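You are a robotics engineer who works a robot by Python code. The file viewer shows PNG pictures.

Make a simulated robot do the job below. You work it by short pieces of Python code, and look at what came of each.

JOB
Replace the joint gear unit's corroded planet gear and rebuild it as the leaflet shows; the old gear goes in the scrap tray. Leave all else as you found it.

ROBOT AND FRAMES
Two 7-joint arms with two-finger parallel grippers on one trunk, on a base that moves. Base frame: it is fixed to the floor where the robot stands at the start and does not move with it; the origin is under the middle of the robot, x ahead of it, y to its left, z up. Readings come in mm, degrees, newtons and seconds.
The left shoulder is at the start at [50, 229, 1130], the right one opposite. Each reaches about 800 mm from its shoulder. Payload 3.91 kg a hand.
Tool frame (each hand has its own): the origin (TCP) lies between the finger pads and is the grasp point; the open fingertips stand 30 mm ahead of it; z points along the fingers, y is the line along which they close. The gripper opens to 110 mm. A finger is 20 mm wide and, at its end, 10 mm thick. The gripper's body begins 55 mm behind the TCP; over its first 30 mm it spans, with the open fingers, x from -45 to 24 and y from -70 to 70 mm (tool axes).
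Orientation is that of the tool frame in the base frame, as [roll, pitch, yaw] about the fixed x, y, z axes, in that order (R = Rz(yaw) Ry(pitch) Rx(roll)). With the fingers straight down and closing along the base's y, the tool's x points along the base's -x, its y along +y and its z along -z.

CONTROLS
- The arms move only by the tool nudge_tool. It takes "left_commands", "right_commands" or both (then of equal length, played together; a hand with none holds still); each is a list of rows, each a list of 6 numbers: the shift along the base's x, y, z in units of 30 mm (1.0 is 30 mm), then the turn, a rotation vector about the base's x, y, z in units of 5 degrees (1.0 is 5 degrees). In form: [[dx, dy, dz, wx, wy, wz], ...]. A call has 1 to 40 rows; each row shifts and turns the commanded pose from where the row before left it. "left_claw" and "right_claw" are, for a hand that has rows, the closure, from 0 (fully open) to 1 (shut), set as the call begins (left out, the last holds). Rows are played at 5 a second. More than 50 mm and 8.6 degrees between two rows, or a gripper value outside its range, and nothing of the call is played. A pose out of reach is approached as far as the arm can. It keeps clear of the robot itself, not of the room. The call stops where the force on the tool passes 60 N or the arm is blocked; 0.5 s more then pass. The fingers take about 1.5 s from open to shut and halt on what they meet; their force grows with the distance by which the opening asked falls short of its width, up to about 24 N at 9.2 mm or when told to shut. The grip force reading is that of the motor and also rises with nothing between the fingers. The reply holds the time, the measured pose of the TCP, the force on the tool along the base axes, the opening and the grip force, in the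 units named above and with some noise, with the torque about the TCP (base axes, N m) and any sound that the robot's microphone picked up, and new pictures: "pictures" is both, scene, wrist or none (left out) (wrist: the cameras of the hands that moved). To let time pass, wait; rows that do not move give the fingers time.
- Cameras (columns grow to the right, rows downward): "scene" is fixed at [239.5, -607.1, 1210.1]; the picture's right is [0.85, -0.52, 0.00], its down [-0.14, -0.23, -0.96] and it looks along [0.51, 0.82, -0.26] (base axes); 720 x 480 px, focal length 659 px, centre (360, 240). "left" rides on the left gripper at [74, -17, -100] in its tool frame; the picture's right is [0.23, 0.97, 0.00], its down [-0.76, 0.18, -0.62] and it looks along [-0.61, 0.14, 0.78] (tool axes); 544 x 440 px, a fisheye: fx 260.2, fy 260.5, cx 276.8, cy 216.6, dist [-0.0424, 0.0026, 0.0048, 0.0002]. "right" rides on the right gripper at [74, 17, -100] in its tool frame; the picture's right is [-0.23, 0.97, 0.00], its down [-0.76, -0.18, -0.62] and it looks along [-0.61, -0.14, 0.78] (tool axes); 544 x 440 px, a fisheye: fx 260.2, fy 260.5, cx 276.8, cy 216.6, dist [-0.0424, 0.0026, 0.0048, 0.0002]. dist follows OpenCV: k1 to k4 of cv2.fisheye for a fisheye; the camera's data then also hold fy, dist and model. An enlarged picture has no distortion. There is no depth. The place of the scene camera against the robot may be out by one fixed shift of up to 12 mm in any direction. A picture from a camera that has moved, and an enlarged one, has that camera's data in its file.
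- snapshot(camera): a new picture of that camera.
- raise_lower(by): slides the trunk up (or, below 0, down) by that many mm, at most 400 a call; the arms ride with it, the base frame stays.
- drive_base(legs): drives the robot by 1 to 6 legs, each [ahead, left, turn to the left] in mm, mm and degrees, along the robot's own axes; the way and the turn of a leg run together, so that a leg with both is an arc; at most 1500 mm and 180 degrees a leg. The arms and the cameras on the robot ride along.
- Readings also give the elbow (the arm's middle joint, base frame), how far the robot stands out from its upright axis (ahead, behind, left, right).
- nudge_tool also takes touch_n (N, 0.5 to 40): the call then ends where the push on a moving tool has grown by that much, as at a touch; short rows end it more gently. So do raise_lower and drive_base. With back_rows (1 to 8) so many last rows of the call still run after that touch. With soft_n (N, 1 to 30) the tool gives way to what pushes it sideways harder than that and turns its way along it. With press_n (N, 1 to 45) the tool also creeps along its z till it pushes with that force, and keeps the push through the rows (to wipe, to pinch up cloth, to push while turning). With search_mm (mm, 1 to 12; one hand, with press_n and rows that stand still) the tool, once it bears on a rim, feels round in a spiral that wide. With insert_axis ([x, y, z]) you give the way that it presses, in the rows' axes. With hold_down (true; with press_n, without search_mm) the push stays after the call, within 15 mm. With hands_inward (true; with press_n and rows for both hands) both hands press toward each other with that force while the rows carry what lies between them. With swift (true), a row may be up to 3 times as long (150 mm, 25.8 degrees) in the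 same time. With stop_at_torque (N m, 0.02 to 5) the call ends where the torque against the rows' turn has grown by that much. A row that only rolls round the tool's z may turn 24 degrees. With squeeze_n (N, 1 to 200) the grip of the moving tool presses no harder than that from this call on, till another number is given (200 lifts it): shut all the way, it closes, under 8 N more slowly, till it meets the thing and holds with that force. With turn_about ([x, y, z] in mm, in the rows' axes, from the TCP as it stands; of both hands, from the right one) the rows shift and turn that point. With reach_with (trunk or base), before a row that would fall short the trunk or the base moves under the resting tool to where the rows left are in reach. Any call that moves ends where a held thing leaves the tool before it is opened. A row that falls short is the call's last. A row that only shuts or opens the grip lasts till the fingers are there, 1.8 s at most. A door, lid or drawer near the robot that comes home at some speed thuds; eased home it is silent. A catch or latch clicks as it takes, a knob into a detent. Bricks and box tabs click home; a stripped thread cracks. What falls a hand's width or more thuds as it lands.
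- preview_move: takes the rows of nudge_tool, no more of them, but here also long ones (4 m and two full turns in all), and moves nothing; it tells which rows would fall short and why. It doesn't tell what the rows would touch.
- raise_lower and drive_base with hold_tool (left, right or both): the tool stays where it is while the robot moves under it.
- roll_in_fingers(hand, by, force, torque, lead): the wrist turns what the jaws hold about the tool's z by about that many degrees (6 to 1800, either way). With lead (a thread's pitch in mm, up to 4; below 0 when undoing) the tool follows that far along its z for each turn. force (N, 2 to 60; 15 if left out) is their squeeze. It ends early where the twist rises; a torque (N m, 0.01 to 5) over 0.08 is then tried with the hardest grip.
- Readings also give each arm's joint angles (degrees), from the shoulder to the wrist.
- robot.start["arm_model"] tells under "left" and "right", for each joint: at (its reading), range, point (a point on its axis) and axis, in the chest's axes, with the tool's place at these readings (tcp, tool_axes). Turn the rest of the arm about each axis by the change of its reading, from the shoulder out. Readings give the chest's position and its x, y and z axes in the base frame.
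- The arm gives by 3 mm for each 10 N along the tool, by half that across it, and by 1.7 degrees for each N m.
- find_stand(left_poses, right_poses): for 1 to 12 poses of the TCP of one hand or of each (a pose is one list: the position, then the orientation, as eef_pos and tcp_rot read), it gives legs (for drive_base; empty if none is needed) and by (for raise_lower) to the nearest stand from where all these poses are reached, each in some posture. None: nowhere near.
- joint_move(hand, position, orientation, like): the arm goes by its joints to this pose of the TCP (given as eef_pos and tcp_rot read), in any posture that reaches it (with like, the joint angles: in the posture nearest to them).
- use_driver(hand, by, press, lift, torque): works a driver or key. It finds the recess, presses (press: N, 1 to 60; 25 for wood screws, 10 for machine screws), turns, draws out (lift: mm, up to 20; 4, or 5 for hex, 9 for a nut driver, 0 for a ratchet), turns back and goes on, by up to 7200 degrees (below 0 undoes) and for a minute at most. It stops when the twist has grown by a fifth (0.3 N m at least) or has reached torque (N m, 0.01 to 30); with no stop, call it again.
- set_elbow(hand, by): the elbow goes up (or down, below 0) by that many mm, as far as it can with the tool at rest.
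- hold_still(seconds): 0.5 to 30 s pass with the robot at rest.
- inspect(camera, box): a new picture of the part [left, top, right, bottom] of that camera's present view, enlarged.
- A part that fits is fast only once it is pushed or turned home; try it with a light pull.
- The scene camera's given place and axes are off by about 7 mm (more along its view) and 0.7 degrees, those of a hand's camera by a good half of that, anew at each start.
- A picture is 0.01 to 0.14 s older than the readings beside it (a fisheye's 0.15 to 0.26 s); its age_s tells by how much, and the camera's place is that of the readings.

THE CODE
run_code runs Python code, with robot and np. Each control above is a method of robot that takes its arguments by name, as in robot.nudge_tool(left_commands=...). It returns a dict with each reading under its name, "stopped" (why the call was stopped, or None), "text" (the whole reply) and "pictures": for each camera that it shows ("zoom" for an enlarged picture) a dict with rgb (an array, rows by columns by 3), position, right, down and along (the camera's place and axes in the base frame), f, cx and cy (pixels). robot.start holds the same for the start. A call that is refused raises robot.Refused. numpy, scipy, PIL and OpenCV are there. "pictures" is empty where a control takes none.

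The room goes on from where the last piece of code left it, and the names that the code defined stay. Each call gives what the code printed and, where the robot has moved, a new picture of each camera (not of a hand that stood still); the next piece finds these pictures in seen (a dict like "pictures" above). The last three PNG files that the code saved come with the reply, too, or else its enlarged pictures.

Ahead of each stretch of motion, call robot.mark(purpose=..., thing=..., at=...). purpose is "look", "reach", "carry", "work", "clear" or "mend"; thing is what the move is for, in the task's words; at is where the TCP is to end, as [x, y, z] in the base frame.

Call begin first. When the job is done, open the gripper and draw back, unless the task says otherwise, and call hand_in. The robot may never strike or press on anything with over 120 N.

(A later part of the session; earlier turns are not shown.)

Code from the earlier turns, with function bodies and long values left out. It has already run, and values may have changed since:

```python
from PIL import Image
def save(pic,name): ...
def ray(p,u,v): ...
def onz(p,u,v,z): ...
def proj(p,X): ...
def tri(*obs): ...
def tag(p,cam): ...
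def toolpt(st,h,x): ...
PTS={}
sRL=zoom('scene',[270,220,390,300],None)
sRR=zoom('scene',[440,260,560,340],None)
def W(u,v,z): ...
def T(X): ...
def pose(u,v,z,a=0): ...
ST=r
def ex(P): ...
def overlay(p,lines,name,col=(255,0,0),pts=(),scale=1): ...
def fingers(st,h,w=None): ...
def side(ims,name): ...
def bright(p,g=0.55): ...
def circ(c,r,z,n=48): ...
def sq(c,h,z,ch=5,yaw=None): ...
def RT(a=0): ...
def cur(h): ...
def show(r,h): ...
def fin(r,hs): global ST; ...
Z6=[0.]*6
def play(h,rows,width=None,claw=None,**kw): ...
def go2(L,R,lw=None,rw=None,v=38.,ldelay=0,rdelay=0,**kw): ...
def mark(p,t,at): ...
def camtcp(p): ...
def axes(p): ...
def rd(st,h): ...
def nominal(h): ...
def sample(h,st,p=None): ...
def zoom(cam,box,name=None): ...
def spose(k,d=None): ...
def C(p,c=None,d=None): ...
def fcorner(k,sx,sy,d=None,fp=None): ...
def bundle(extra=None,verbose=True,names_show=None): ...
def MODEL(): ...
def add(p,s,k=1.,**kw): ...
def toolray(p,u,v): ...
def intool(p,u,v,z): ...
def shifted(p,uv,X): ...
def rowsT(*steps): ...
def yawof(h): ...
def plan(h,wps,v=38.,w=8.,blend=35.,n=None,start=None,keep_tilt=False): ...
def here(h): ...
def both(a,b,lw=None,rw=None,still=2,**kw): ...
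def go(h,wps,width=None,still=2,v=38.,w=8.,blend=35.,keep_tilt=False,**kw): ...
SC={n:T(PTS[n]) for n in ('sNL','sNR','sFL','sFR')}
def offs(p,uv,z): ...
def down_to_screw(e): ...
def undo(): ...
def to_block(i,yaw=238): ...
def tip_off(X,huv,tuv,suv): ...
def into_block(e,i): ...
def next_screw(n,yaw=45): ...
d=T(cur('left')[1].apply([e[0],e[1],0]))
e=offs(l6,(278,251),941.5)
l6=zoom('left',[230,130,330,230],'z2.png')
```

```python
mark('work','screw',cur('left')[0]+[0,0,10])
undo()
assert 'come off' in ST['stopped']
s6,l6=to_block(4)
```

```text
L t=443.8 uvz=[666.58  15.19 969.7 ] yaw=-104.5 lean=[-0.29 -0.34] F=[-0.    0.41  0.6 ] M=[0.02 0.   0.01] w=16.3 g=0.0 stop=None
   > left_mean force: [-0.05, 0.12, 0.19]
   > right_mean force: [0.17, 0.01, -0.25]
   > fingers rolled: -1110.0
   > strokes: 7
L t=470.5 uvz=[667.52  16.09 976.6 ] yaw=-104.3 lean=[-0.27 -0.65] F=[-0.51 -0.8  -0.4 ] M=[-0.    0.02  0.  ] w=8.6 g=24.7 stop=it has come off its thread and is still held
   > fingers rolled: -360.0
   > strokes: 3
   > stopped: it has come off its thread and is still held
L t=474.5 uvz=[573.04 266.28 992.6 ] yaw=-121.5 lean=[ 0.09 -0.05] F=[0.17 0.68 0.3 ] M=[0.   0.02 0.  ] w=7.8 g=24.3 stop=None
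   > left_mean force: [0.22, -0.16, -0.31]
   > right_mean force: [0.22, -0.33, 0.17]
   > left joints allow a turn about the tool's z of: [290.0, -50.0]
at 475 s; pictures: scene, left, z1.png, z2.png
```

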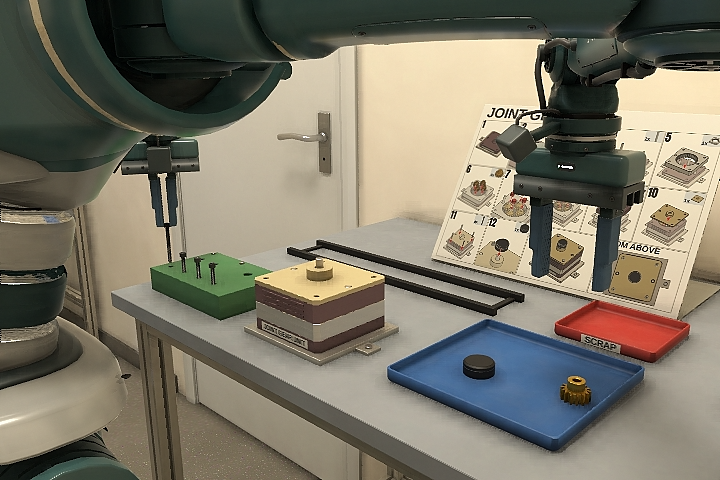

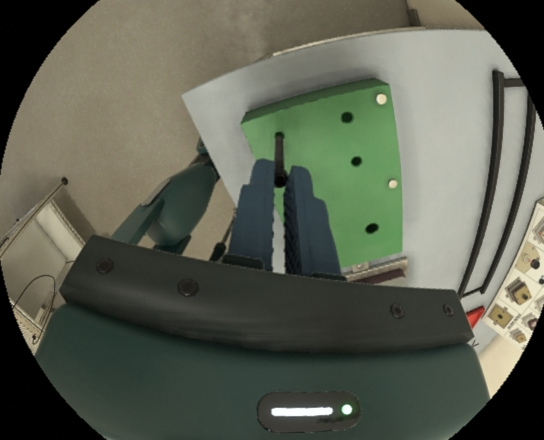

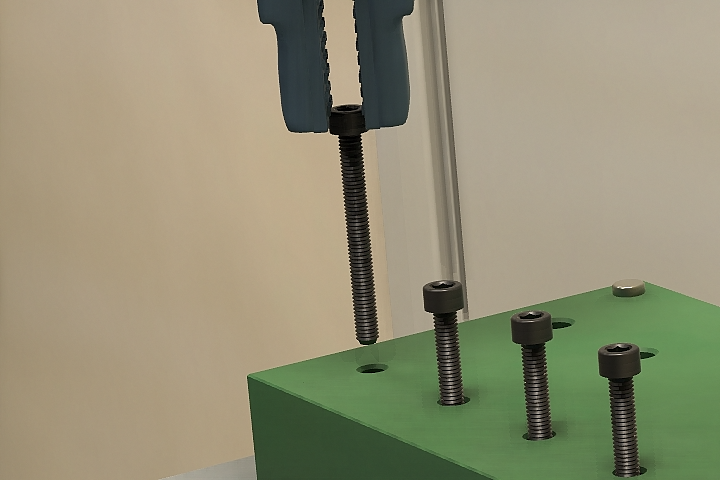

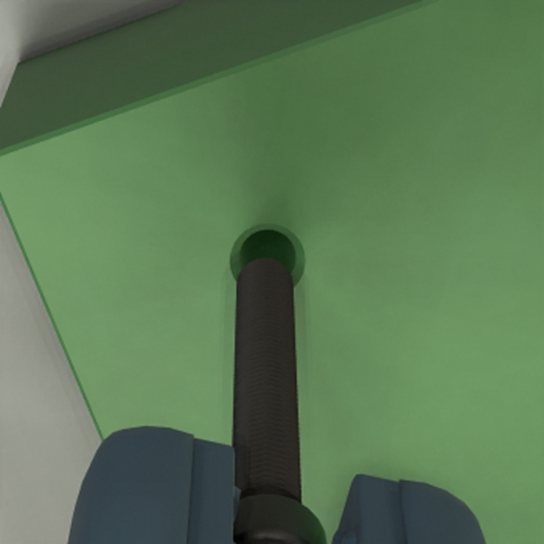

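```python
e=tip_off(PTS['h4'],(268,259),(265,283),(367.5,342))
assert np.abs(e[:2]).max()<3
into_block(e,4)
UCt=np.mean([SC[n] for n in SC],0);U0,V0=UCt[:2];print(UCt)
p=here('left');a=yawof('left')
mark('clear','screw',W(p[0],p[1],1000));play('left',[Z6],width=22)
mark('reach','cover',W(U0,V0,967.5))
go('left',[(p[0],p[1],1015,a-15),(U0,V0,1020,15),(U0,V0,1000,0)],blend=20,width=None)
s6=zoom('scene',[260,215,400,308]);l6=zoom('left',[150,60,390,260])
M1=lambda:[sq(W(U0,V0,0),61.7,935.7),circ(W(U0,V0,0),17,949.7),circ(W(U0,V0,0),5,962)]
overlay(l6,M1(),'z1.png',scale=1.5,pts=[PTS['dL'],PTS['dR']]+[PTS[n]-[0,0,5.8] for n in SC])
save(sRL,'z2.png');save(sRR,'z3.png')
```

```text
shift [ 0.56  0.34 -0.18] move [ 0.27 -0.31 -7.39] [0.0, 0.0]
L t=478.1 uvz=[572.92 265.38 952.9 ] yaw=-121.5 lean=[ 0.09 -0.05] F=[-0.56  1.07  0.2 ] M=[ 0.03 -0.01 -0.03] w=7.8 g=24.3 stop=stopped in row 14 (left hand): the force on the tool changed by as much as was asked; the commanded pose now lies on the row's line, as far along as the tool got
   > left joints allow a turn about the tool's z of: [290.0, -50.0]
   > stopped in row 14 (left hand): the force on the tool changed by as much as was asked; the commanded pose now lies on the row's line, as far along as the tool got
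[618.8  -33.36 941.49]
L t=478.9 uvz=[572.82 265.41 952.8 ] yaw=-121.5 lean=[ 0.09 -0.05] F=[-0.36  0.19  0.4 ] M=[-0.03 -0.    0.  ] w=21.5 g=0.0 stop=None
   > left_mean force: [0.07, 0.09, 0.38]
   > right_mean force: [0.06, -0.02, 0.0]
   > left joints allow a turn about the tool's z of: [290.0, -50.0]
L t=485.9 uvz=[619.29 -32.69 999.8 ] yaw=-0.6 lean=[0. 0.] F=[ 0.36 -0.61 -0.2 ] M=[ 0.    0.   -0.01] w=21.5 g=0.1 stop=None
   > left_mean force: [0.36, -0.48, 0.34]
   > right_mean force: [0.18, 0.36, -0.33]
   > left joints allow a turn about the tool's z of: [80.0, -260.0]
at 486 s; pictures: scene, left, z1.png, z2.png, z3.png
```

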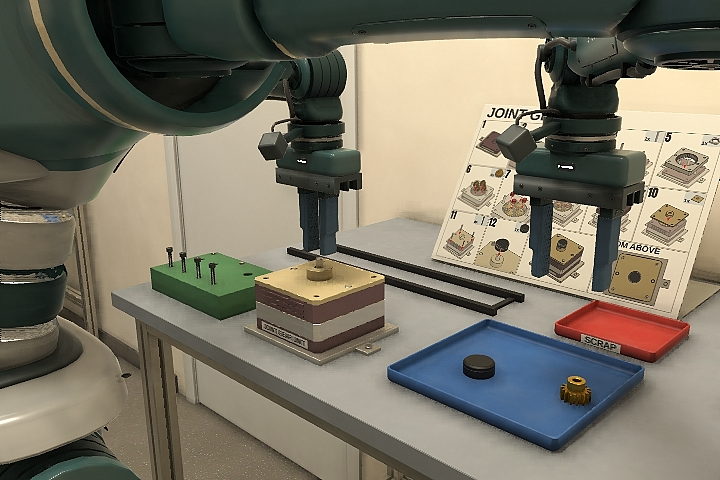

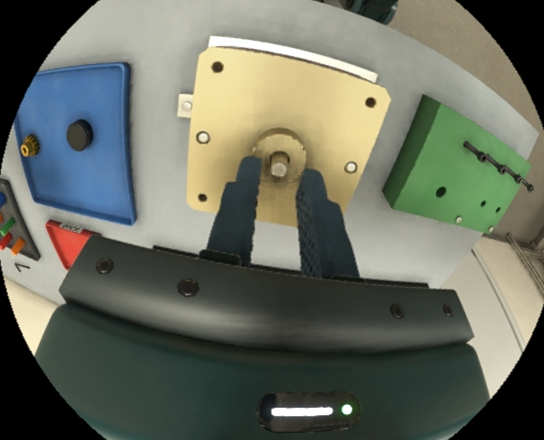

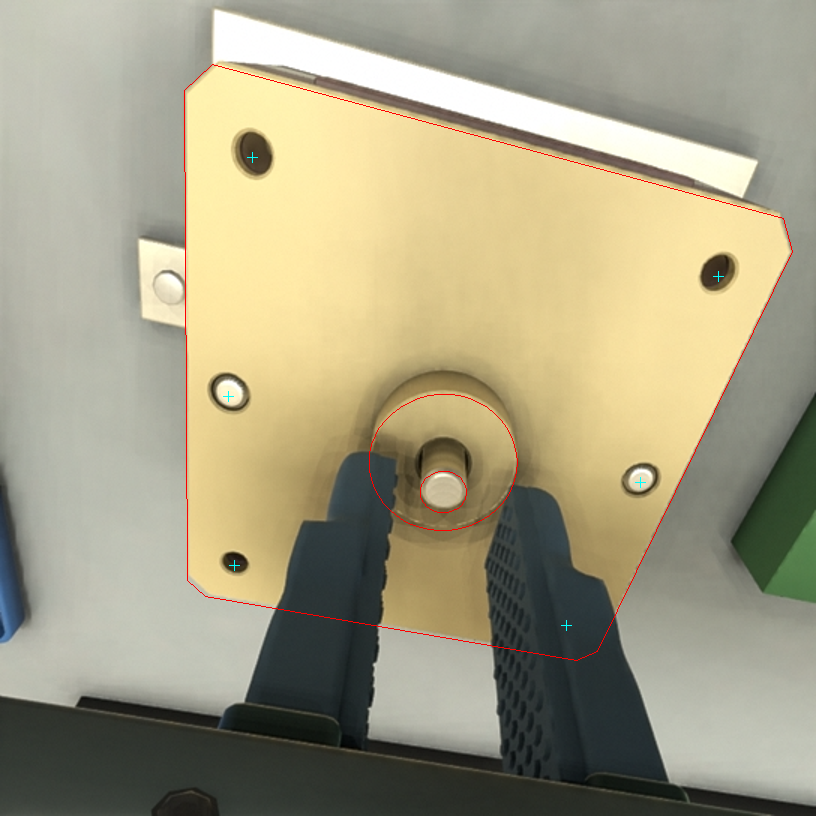

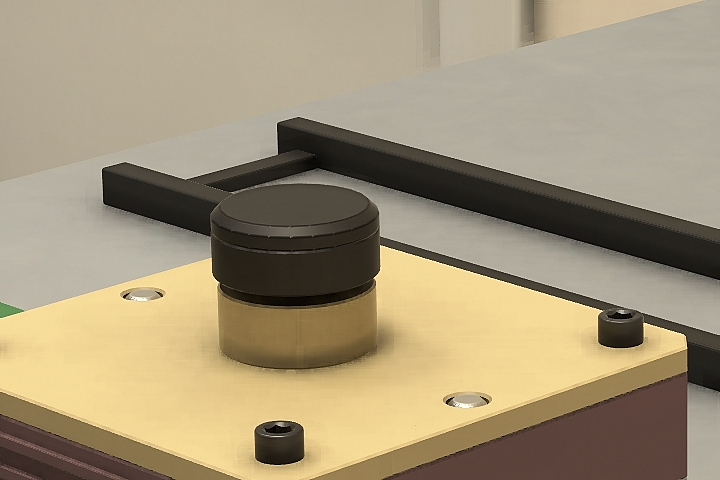

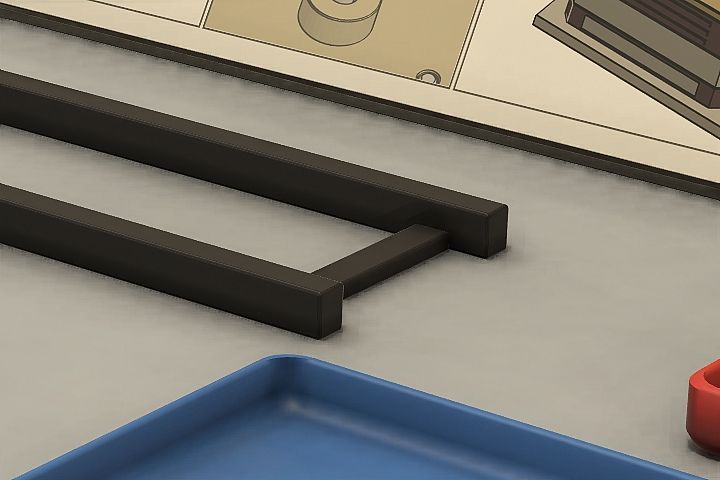

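```python
ZT=(PTS['g1b'][2]+PTS['g2b'][2])/2;print(ZT)
for p,uv in [(sRR,(320,339)),(sRR,(342,329)),(sRR,(488,259)),(sRR,(507,248)),(sRL,(103,204))]: print(T(onz(C(p),*uv,ZT)))
b=onz(C(sRR),320,339,ZT);o,d=ray(C(sRR),320,294);t=np.linalg.norm((b-o)[:2])/np.linalg.norm(d[:2]);print('top',o+t*d)
add(l6,.25,1.5,dL=(640,478.5),dR=(229,391.5),bR=(169,286))
e=offs(l6,(444/1.5,461/1.5),949.7);print(e)
play('left',rowsT((0,0,-4,2),(e[0],e[1],-16,3),(0,0,e[2]+20+17.8,3)),width=50,touch_n=3)
play('left',[Z6],claw=1)
s6=zoom('scene',[260,235,400,328],'z1.png');l6=zoom('left',[150,60,390,260],'z2.png')
```

```text
860.3937024450993
[ 818.21 -168.54  860.39]
[ 826.93 -168.77  860.39]
[ 889.83 -169.08  860.39]
[ 899.59 -168.43  860.39]
[817.45 280.57 860.39]
top [834.34  34.74 871.47]
[ -2.25  -0.36 -49.49]
L t=488.0 uvz=[616.04 -33.32 971.  ] yaw=-0.6 lean=[0. 0.] F=[0.34 0.12 0.2 ] M=[-0.   -0.01 -0.02] w=49.9 g=0.0 stop=None
   > left joints allow a turn about the tool's z of: [80.0, -270.0]
L t=488.8 uvz=[616.3  -33.49 971.  ] yaw=-0.5 lean=[0.  0.1] F=[ 0.7  -0.07 -0.1 ] M=[ 0.06 -0.02 -0.06] w=33.6 g=23.9 stop=None
   > left_mean force: [0.13, 0.14, 0.18]
   > right_mean force: [0.06, 0.16, -0.04]
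   > left joints allow a turn about the tool's z of: [80.0, -270.0]
at 489 s; pictures: scene, left, z1.png, z2.png
```

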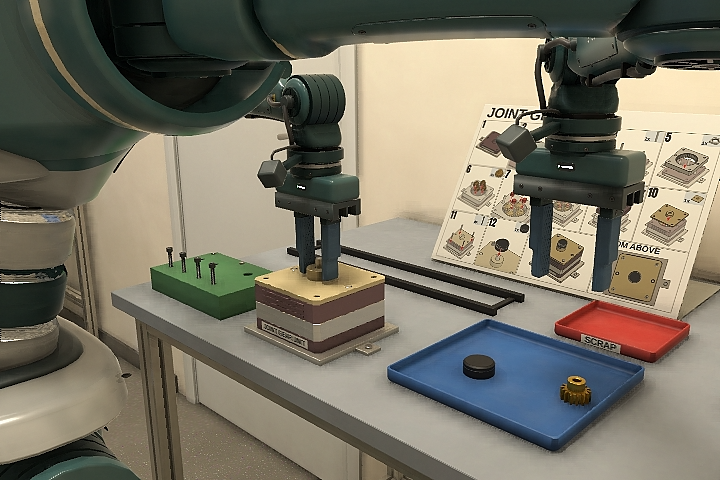

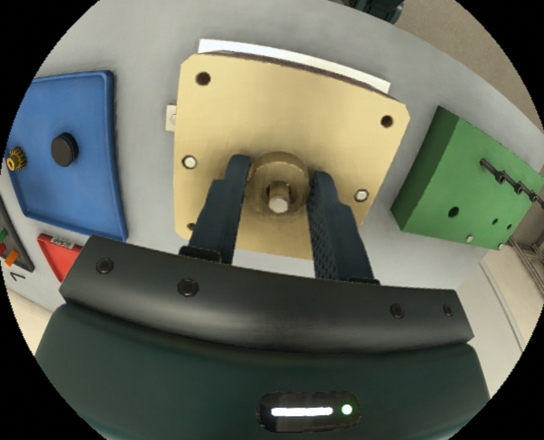

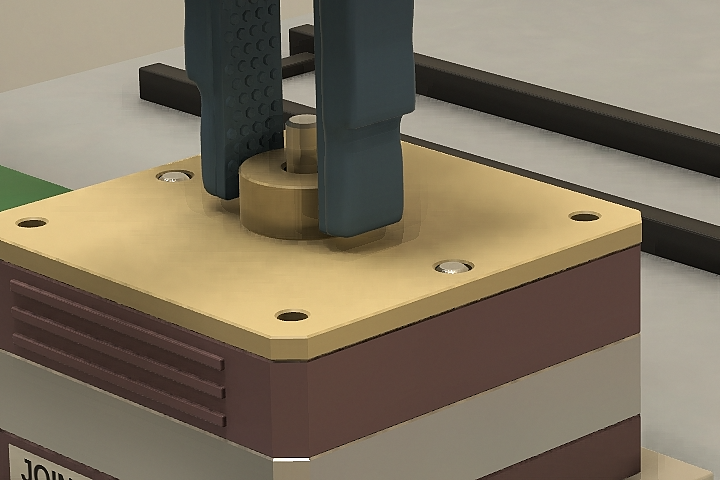

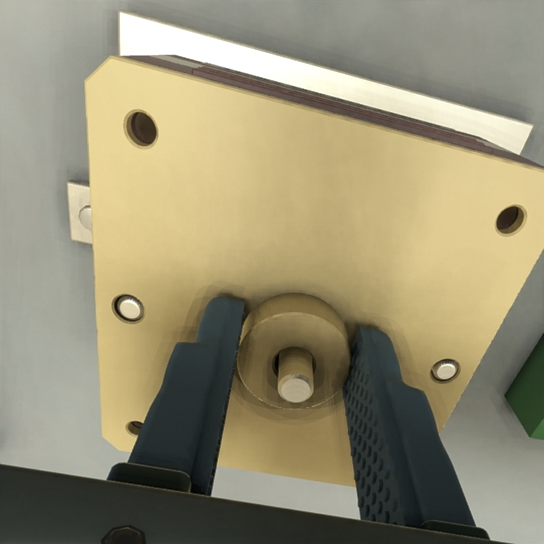

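```python
COVER_GRIP=dict(read=here('left'),yaw=yawof('left'),pic=l6,spic=s6)
mark('carry','cover',W(857,200,911))
play('left',rowsT((0,0,8,4),(0,0,40,8)),touch_n=15)
s6=zoom('scene',[250,205,400,305],'z1.png');l6=zoom('left',[150,60,390,260],'z2.png')
```

```text
L t=491.6 uvz=[ 616.38  -33.61 1017.  ] yaw=-0.6 lean=[0. 0.] F=[-0.27  0.58 -2.4 ] M=[-0.    0.04  0.02] w=33.6 g=23.1 stop=None
   > left joints allow a turn about the tool's z of: [80.0, -260.0]
at 492 s; pictures: scene, left, z1.png, z2.png
```

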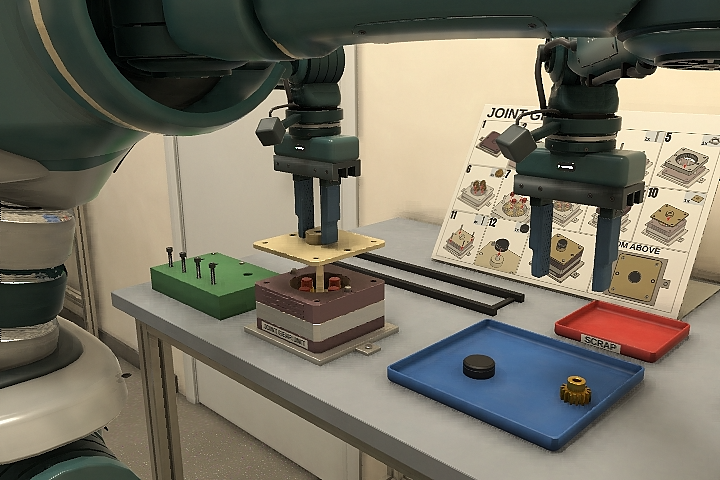

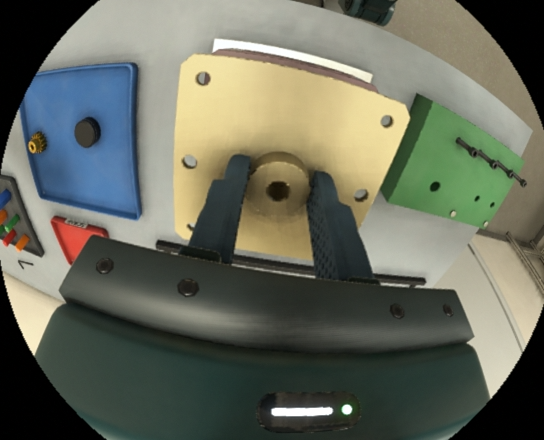

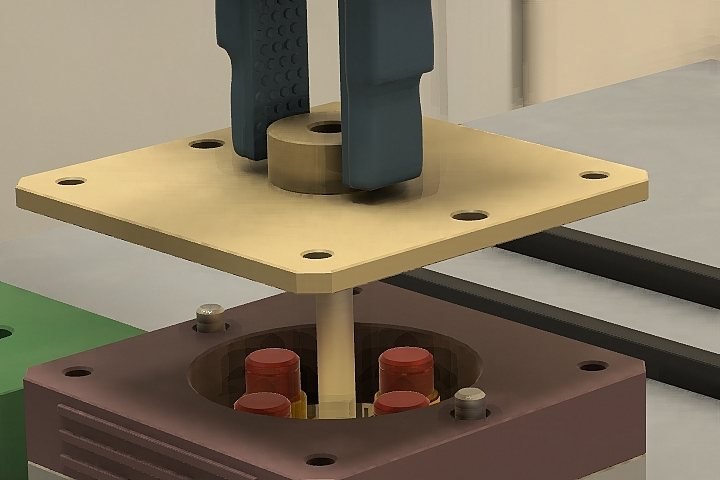

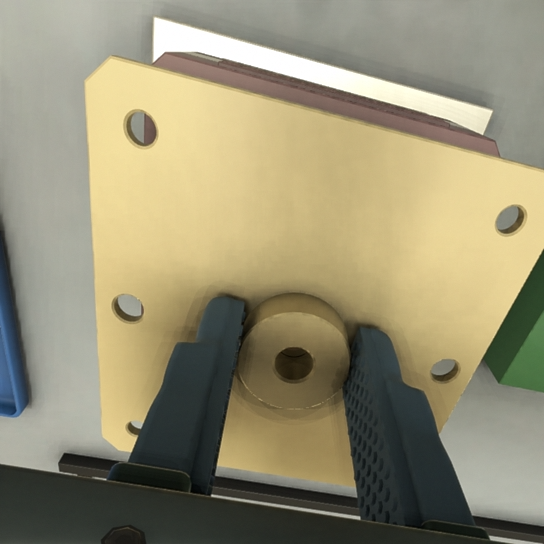

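```python
CV=(857,200)
go('left',[(760,105,1020,0),(CV[0],CV[1],985,0),(CV[0],CV[1],921,0)],v=30,blend=50,still=1)
play('left',rowsT((0,0,-16,8)),touch_n=4)
s6=zoom('scene',[280,200,420,293],'z1.png');s7=zoom('scene',[260,240,380,320],'z2.png')
```

```text
L t=495.2 uvz=[857.75 197.46 921.5 ] yaw=-0.1 lean=[-0.2  0.1] F=[ 0.15  0.58 -2.5 ] M=[0.   0.05 0.  ] w=33.6 g=23.9 stop=None
   > left joints allow a turn about the tool's z of: [20.0, -320.0]
L t=497.3 uvz=[858.01 199.76 910.7 ] yaw=-0.1 lean=[-0.1  0.1] F=[-0.15  0.65 -2.3 ] M=[-0.   -0.02  0.03] w=33.6 g=24.3 stop=stopped in row 8 (left hand): the force on the tool changed by as much as was asked; the commanded pose now lies on the row's line, as far along as the tool got
   > left joints allow a turn about the tool's z of: [20.0, -320.0]
   > stopped in row 8 (left hand): the force on the tool changed by as much as was asked; the commanded pose now lies on the row's line, as far along as the tool got
at 497 s; pictures: scene, left, z1.png, z2.png
```

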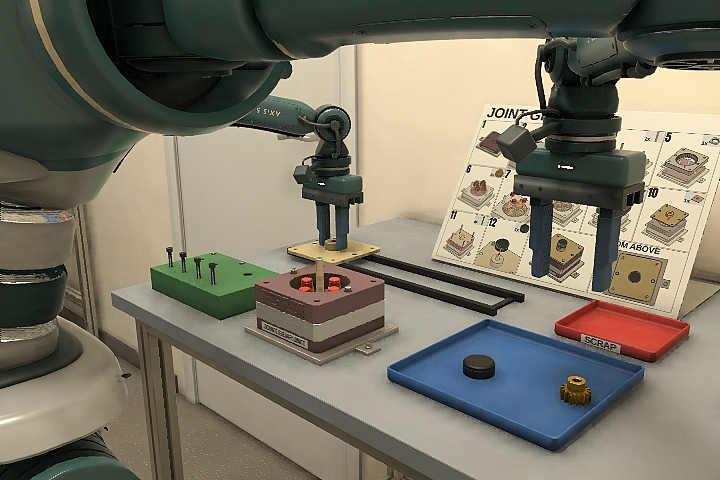

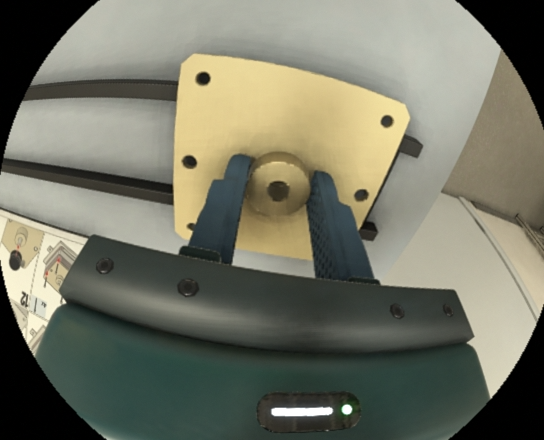

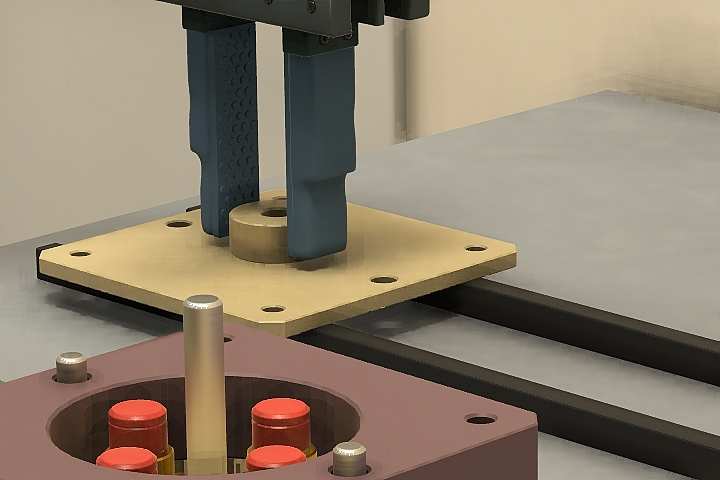

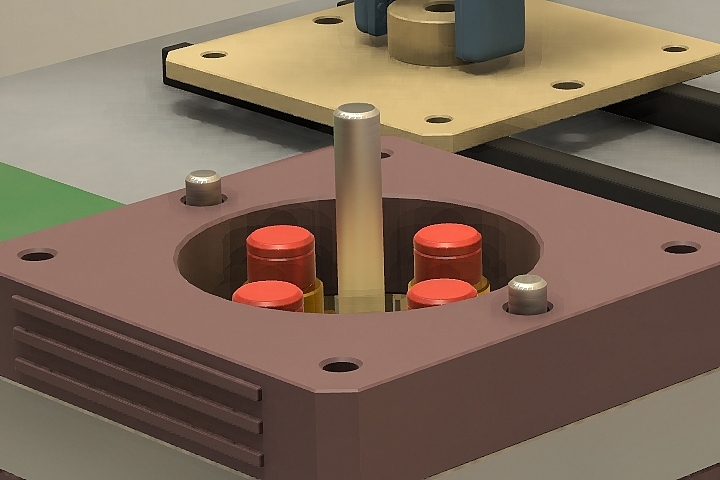

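```python
COVER_PLACE=dict(read=here('left'),yaw=yawof('left'))
p=here('left')
mark('clear','cover',W(p[0],p[1],960));play('left',[Z6],width=52)
sCovRail=zoom('scene',[280,215,400,295])
mark('reach','spacer ring',W(U0,V0,948))
go('left',[(p[0],p[1],975,0),(690,40,1030,35),(U0,V0,1025,45),(U0,V0,995,45)],blend=30,v=34)
l7=zoom('left',[215,75,345,205],'z1.png');l8=zoom('left',[160,40,400,250],'z2.png');s7=zoom('scene',[260,230,380,310],'z3.png')
```

```text
L t=497.8 uvz=[858.21 199.71 910.8 ] yaw=-0.1 lean=[-0.1  0.1] F=[ 0.12 -0.75 -0.1 ] M=[ 0.   -0.02  0.01] w=51.7 g=0.0 stop=None
   > left_mean force: [-0.24, 0.03, -1.03]
   > right_mean force: [0.07, -0.18, 0.18]
   > left joints allow a turn about the tool's z of: [20.0, -320.0]
L t=501.3 uvz=[616.38 -31.55 992.8 ] yaw=45.0 lean=[ 0.35 -0.07] F=[0.87 0.19 0.2 ] M=[-0.02 -0.05 -0.01] w=51.7 g=0.1 stop=None
   > left_mean force: [-0.29, -0.35, -0.17]
   > right_mean force: [-0.29, 0.03, -0.37]
   > left joints allow a turn about the tool's z of: [130.0, -220.0]
at 501 s; pictures: scene, left, z1.png, z2.png, z3.png
```

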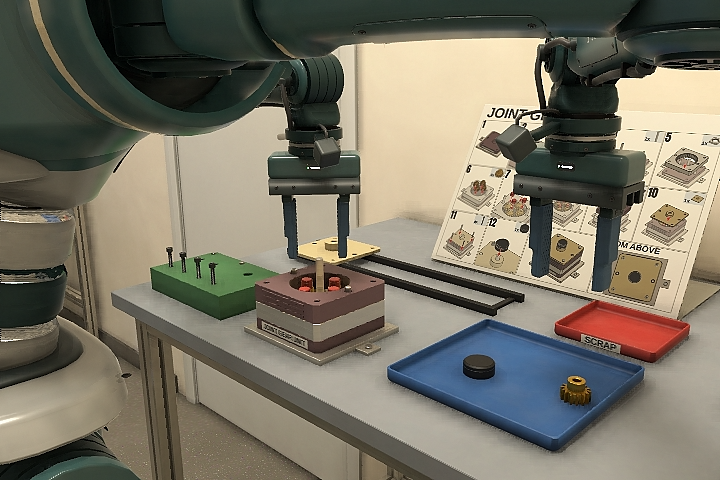

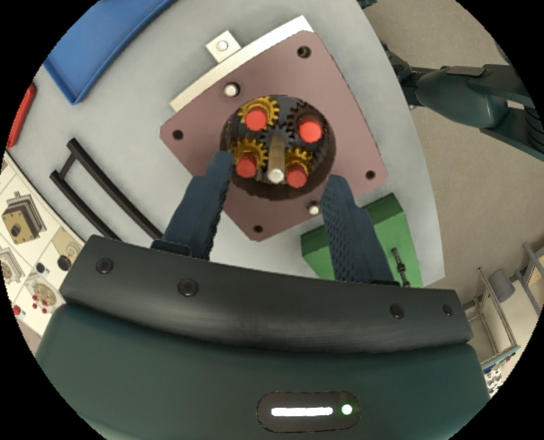

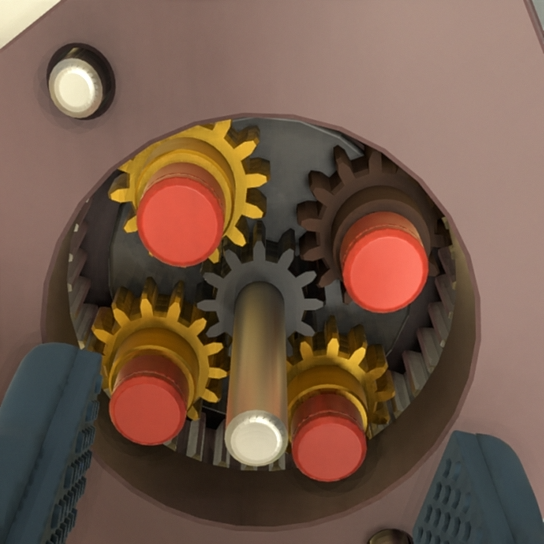

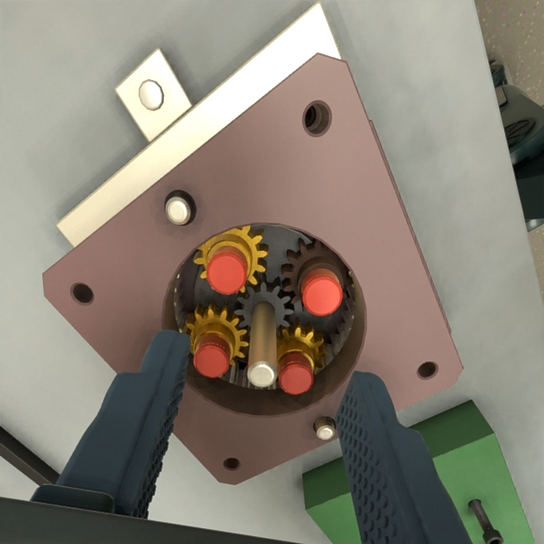

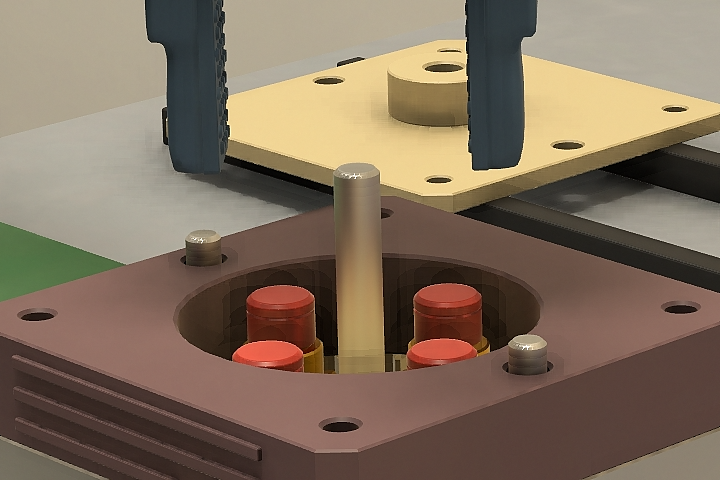

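```python
add(l7,.2,dR=(75,89),capR=(180,221),capN=(385,270),capF=(148,410),capL=(329,450),sun=(256,438))
add(l8,.25,dR=(178,210),dL=(325,431),bR=(151,94))
add(s7,.25,capL=(280,297),capF=(447,295),capN=(268,352),capR=(442,350),sun=(357,170),dL=(203,236),dR=(528,341))
bundle(ex,names_show=('sNL','sNR','sFL','sFR','dL','dR','capL','capF','capN','capR','sun'))
cc=np.mean([PTS[n] for n in ('capL','capF','capN','capR')],0);print(T(cc))
for n in ('capL','capF','capN','capR'):
    d=T(PTS[n]-cc);print(n,np.hypot(*d[:2]),np.degrees(np.arctan2(d[1],d[0])))
overlay(l7,[circ(cc,40,930.7),circ(cc,39,906.7)]+[circ(PTS[n],7.5,PTS[n][2]) for n in ('capL','capF','capN','capR')]+[circ(PTS['capR'],9.5,914),circ(PTS['capR'],16,904)],'z1.png',scale=1.5)
overlay(s7,[circ(cc,40,930.7)]+fingers(ST,'left'),'z2.png',scale=1.5)
```

```text
res right ('right', 3.8) dR [-0.33  0.45]
  res scene None (('right', 3.8), -1, 1) [ 0.07 -0.93]
  res scene None (('right', 3.8), 1, 1) [ 0.07 -0.84]
  res scene None (('left', 17.4), 1, 1) [-0.44  0.78]
  res scene None (('left', 17.4), 1, -1) [-0.09  0.98]
  res left ('left', 501.3) dL [0.16 0.62]
capF [644.   -33.28 926.48] [0.4  0.46 1.09]
capL [618.41  -6.93 926.33] [0.35 0.5  1.08]
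capN [592.25 -33.5  926.76] [0.33 0.39 1.06]
capR [618.11 -59.39 926.74] [0.35 0.37 1.07]
dL [618.21  18.64 935.21] [0.29 0.28 1.02]
dR [618.26 -85.22 935.2 ] [0.31 0.28 1.03]
sFL [667.34  15.75 941.12] [0.35 0.32 1.03]
sFR [667.05 -82.09 941.07] [0.39 0.36 1.04]
sNL [569.27  15.55 941.27] [0.28 0.28 1.01]
sNR [569.34 -82.18 941.22] [0.3  0.31 1.02]
sun [618.87 -33.12 960.81] [0.35 0.47 1.06]
scene [-6.35  2.78  4.66 -0.03 -0.51  0.53] [1.29 1.51 1.52 0.09 0.09 0.08]
left [-1.13  0.4   6.5   0.36 -0.22 -0.03] [0.32 0.66 0.84 0.11 0.1  0.08]
right [-1.68 -1.68 -7.25 -0.32 -0.02 -0.61] [0.34 0.69 0.85 0.12 0.1  0.08]
FP [ 9.88 29.9   1.05] [0.09 0.94 0.15]
('left', 0.0) [ 0.11 -0.02  0.28  0.01 -0.05 -0.  ] [ 442.39  118.64 1072.25]
('left', 2.2) [-0.96 -0.43  0.29 -0.06  0.05 -0.01] [ 673.92  215.58 1072.85]
('left', 17.4) [-0.71  0.16 -0.68  0.05  0.08 -0.04] [568.48  15.05 981.91]
('left', 485.9) [ 0.3   0.35  0.22 -0.01 -0.04  0.04] [619.91 -32.89 999.41]
('left', 501.3) [ 0.54 -0.43  0.91 -0.02 -0.02 -0.  ] [617.18 -31.82 993.59]
('right', 0.0) [-0.34  0.58 -0.25  0.    0.01 -0.02] [ 370.76 -190.06 1090.08]
('right', 2.2) [-0.21  0.05 -0.35  0.01  0.01  0.01] [ 680.97 -101.04 1090.32]
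('right', 3.8) [ 0.42  0.18 -0.59 -0.   -0.01  0.02] [ 621.49  -32.61 1008.99]
('right', 5.8) [-0.15 -0.47 -0.66 -0.03 -0.02 -0.01] [618.13 -32.27 982.68]
[618.19 -33.28 926.58]
capL 26.34369862855496 89.53793963081374
capF 25.810627107005647 -0.002771424259922305
capN 25.944772839591305 -179.50119115506945
capR 26.115845244285236 -90.17394042013603
at 501 s; pictures: z1.png, z2.png
```

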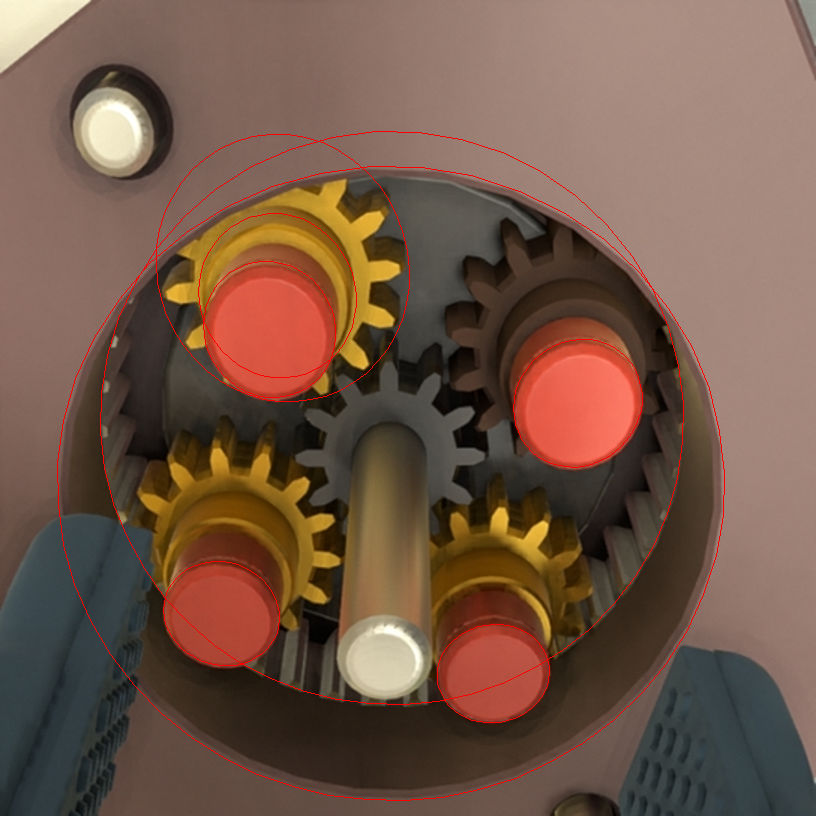

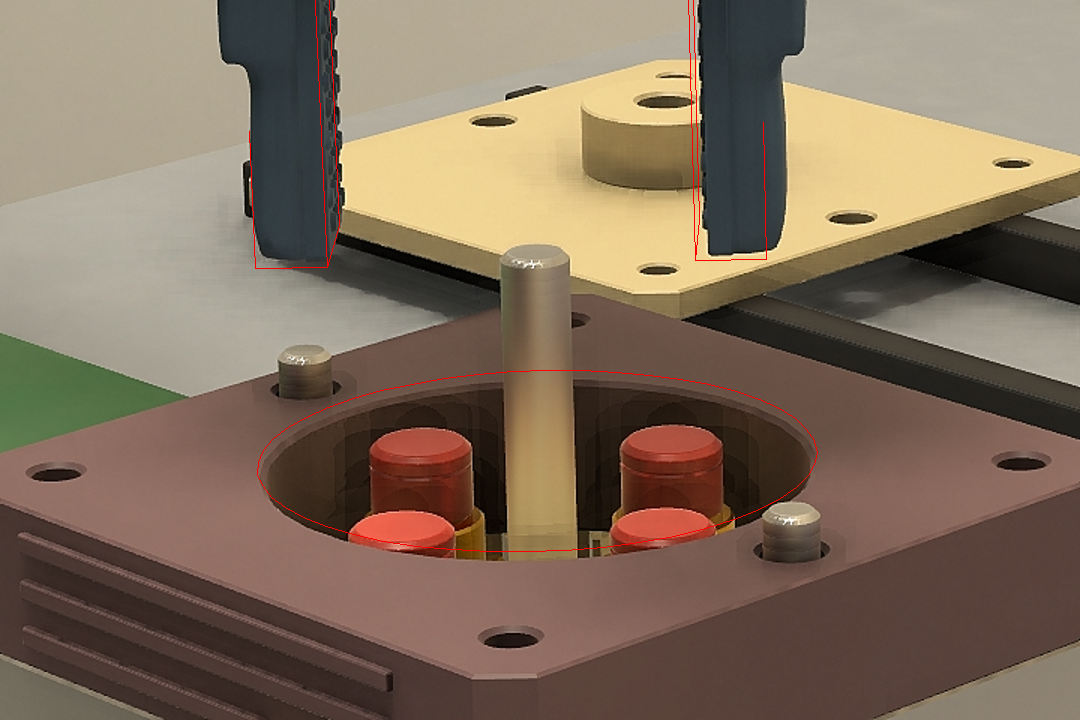

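```python
U0,V0=618.25,-33.25
me=T(spose(l7['smp'])[0]);d=np.array([U0,V0,947.5])-me;print(d)
R=cur('left')[1];tilt=np.degrees((RT(45)*R.inv()).as_rotvec())
rows=rowsT((d[0],d[1],-24,5),(0,0,d[2]+24,7))
for k in range(5): rows[k]=rows[k][:3]+[float(x) for x in tilt/25]
play('left',rows,touch_n=3)
l7=zoom('left',[200,90,360,250],'z1.png');s7=zoom('scene',[260,235,380,315],'z2.png')
```

```text
[  1.07  -1.43 -46.09]
L t=504.1 uvz=[618.37 -33.9  948.4 ] yaw=45.0 lean=[-0.28  0.  ] F=[0.99 0.68 0.  ] M=[-0.04  0.02  0.02] w=51.7 g=0.2 stop=None
   > left joints allow a turn about the tool's z of: [130.0, -230.0]
at 504 s; pictures: scene, left, z1.png, z2.png
```

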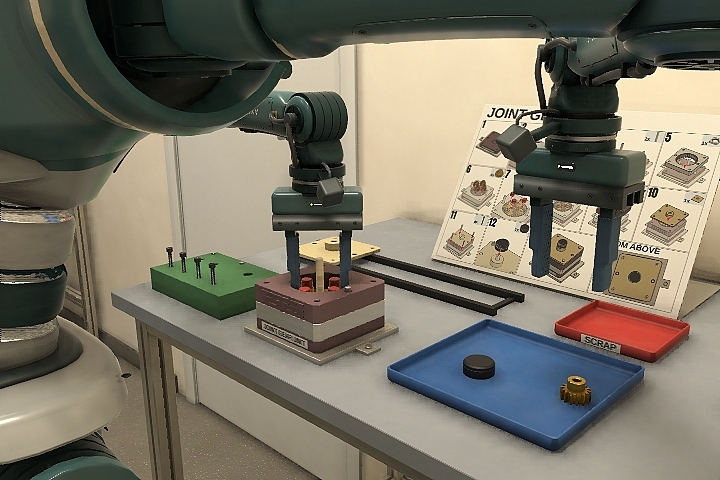

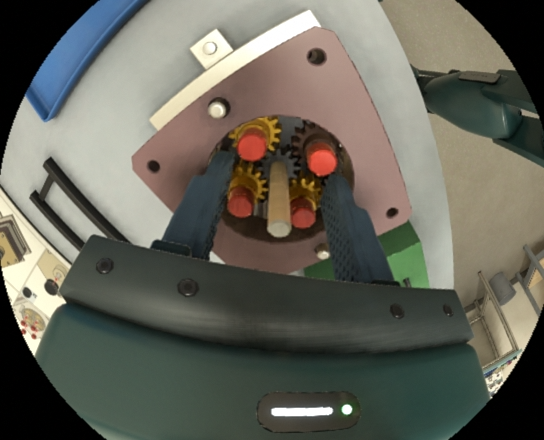

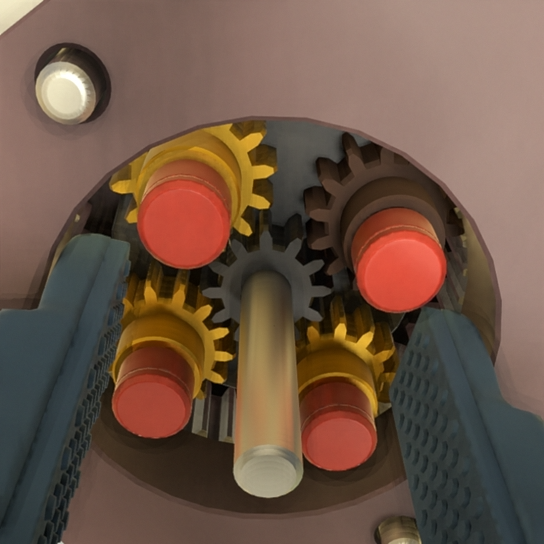

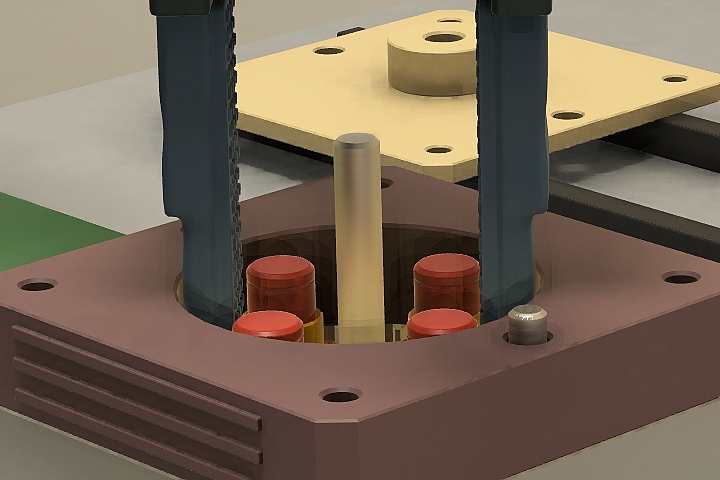

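```python
play('left',rowsT((0,0,-6,3)),touch_n=3)
play('left',[Z6]*2,width=75)
SP_GRIP=dict(read=here('left'),yaw=yawof('left'))
SP_GRIP['pic']=zoom('left',[120,20,430,290]);SP_GRIP['spic']=zoom('scene',[250,235,395,332],'z1.png')
```

```text
L t=505.0 uvz=[617.86 -34.29 942.4 ] yaw=45.0 lean=[-0.28  0.  ] F=[-0.29 -0.34  0.3 ] M=[-0.02 -0.   -0.03] w=51.7 g=0.0 stop=None
   > left joints allow a turn about the tool's z of: [130.0, -230.0]
L t=510.4 uvz=[617.52 -34.41 942.5 ] yaw=45.0 lean=[-0.28  0.  ] F=[-1.41  0.14 -0.8 ] M=[-0.05  0.03 -0.02] w=58.6 g=0.1 stop=None
   > left_mean force: [-1.31, -0.78, -0.07]
   > right_mean force: [0.04, 0.01, 0.09]
   > left joints allow a turn about the tool's z of: [130.0, -230.0]
at 511 s; pictures: scene, left, z1.png
```

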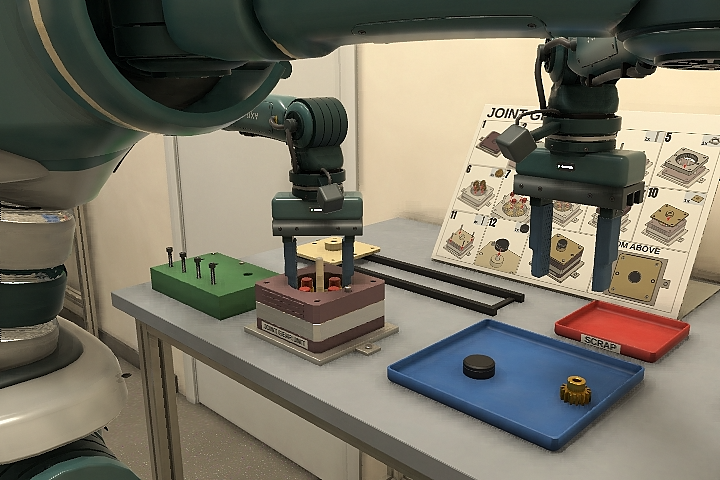

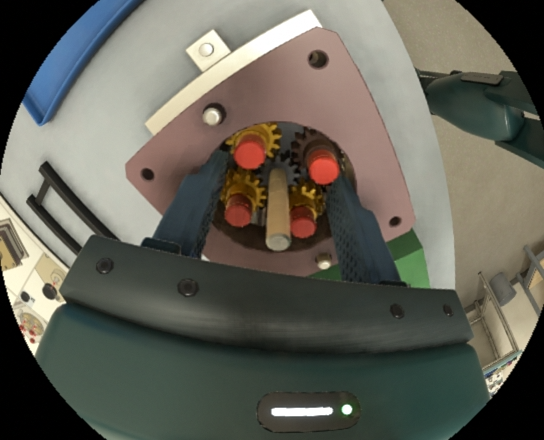

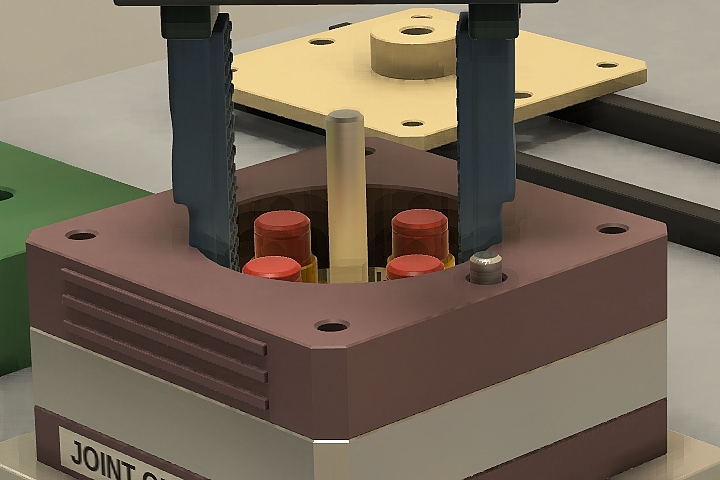

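```python
mark('carry','spacer ring',W(857,40,908))
play('left',rowsT((0,0,8,4))+[Z6]*3)
s7=zoom('scene',[250,235,395,332],'z1.png')
```

```text
L t=512.3 uvz=[617.59 -34.95 949.3 ] yaw=45.0 lean=[-0.35  0.07] F=[-0.8  0.1 -7. ] M=[-0.01  0.02 -0.01] w=58.6 g=0.1 stop=None
   > left_mean force: [-0.43, 0.31, -6.97]
   > right_mean force: [-0.34, 0.14, -0.19]
   > left joints allow a turn about the tool's z of: [130.0, -230.0]
at 512 s; pictures: scene, left, z1.png
```

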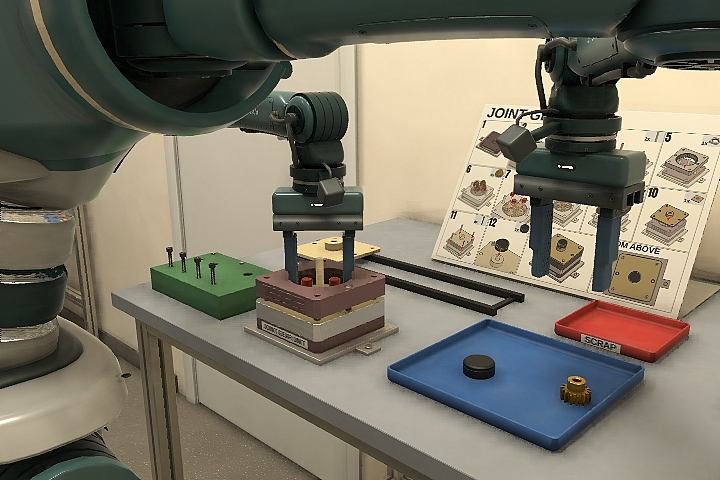

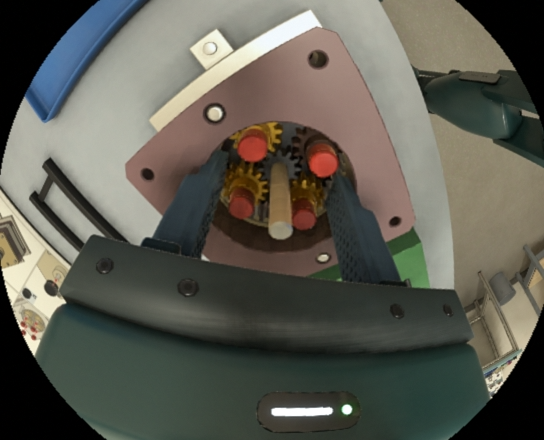

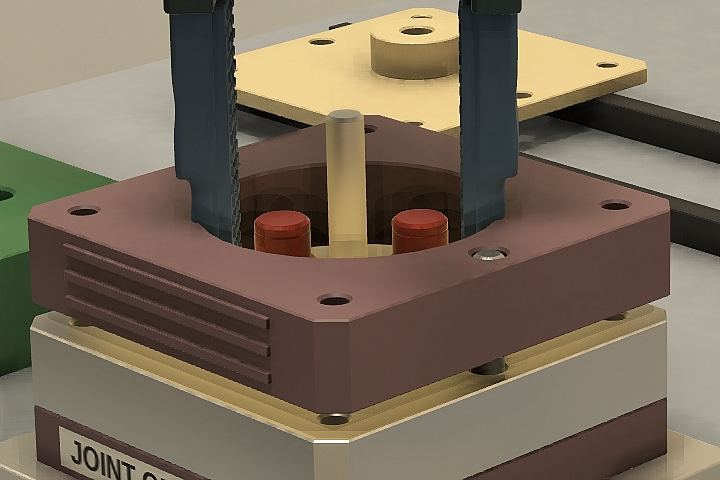

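```python
print(robot.preview_move(left_commands=plan('left',[(618,-33,1015),(857,45,1000),(857,45,905)],keep_tilt=True))['text'])
play('left',rowsT((0,.5,24,6),(0,0,42,7))+[Z6]*2)
s7=zoom('scene',[245,195,410,305],'z1.png');l7=zoom('left',[120,20,430,290])
side([Image.fromarray(SP_GRIP['pic']['rgb']),Image.fromarray(l7['rgb'])],'z2.png')
```

```text
every row is in reach
L t=517.6 uvz=[ 618.61  -34.17 1013.3 ] yaw=45.0 lean=[-0.28  0.  ] F=[ 0.05 -0.22 -6.7 ] M=[-0.   -0.01  0.  ] w=58.7 g=0.2 stop=None
   > left_mean force: [-0.03, 0.11, -6.42]
   > right_mean force: [-0.06, -0.3, 0.12]
   > left joints allow a turn about the tool's z of: [130.0, -220.0]
at 518 s; pictures: scene, left, z1.png, z2.png
```

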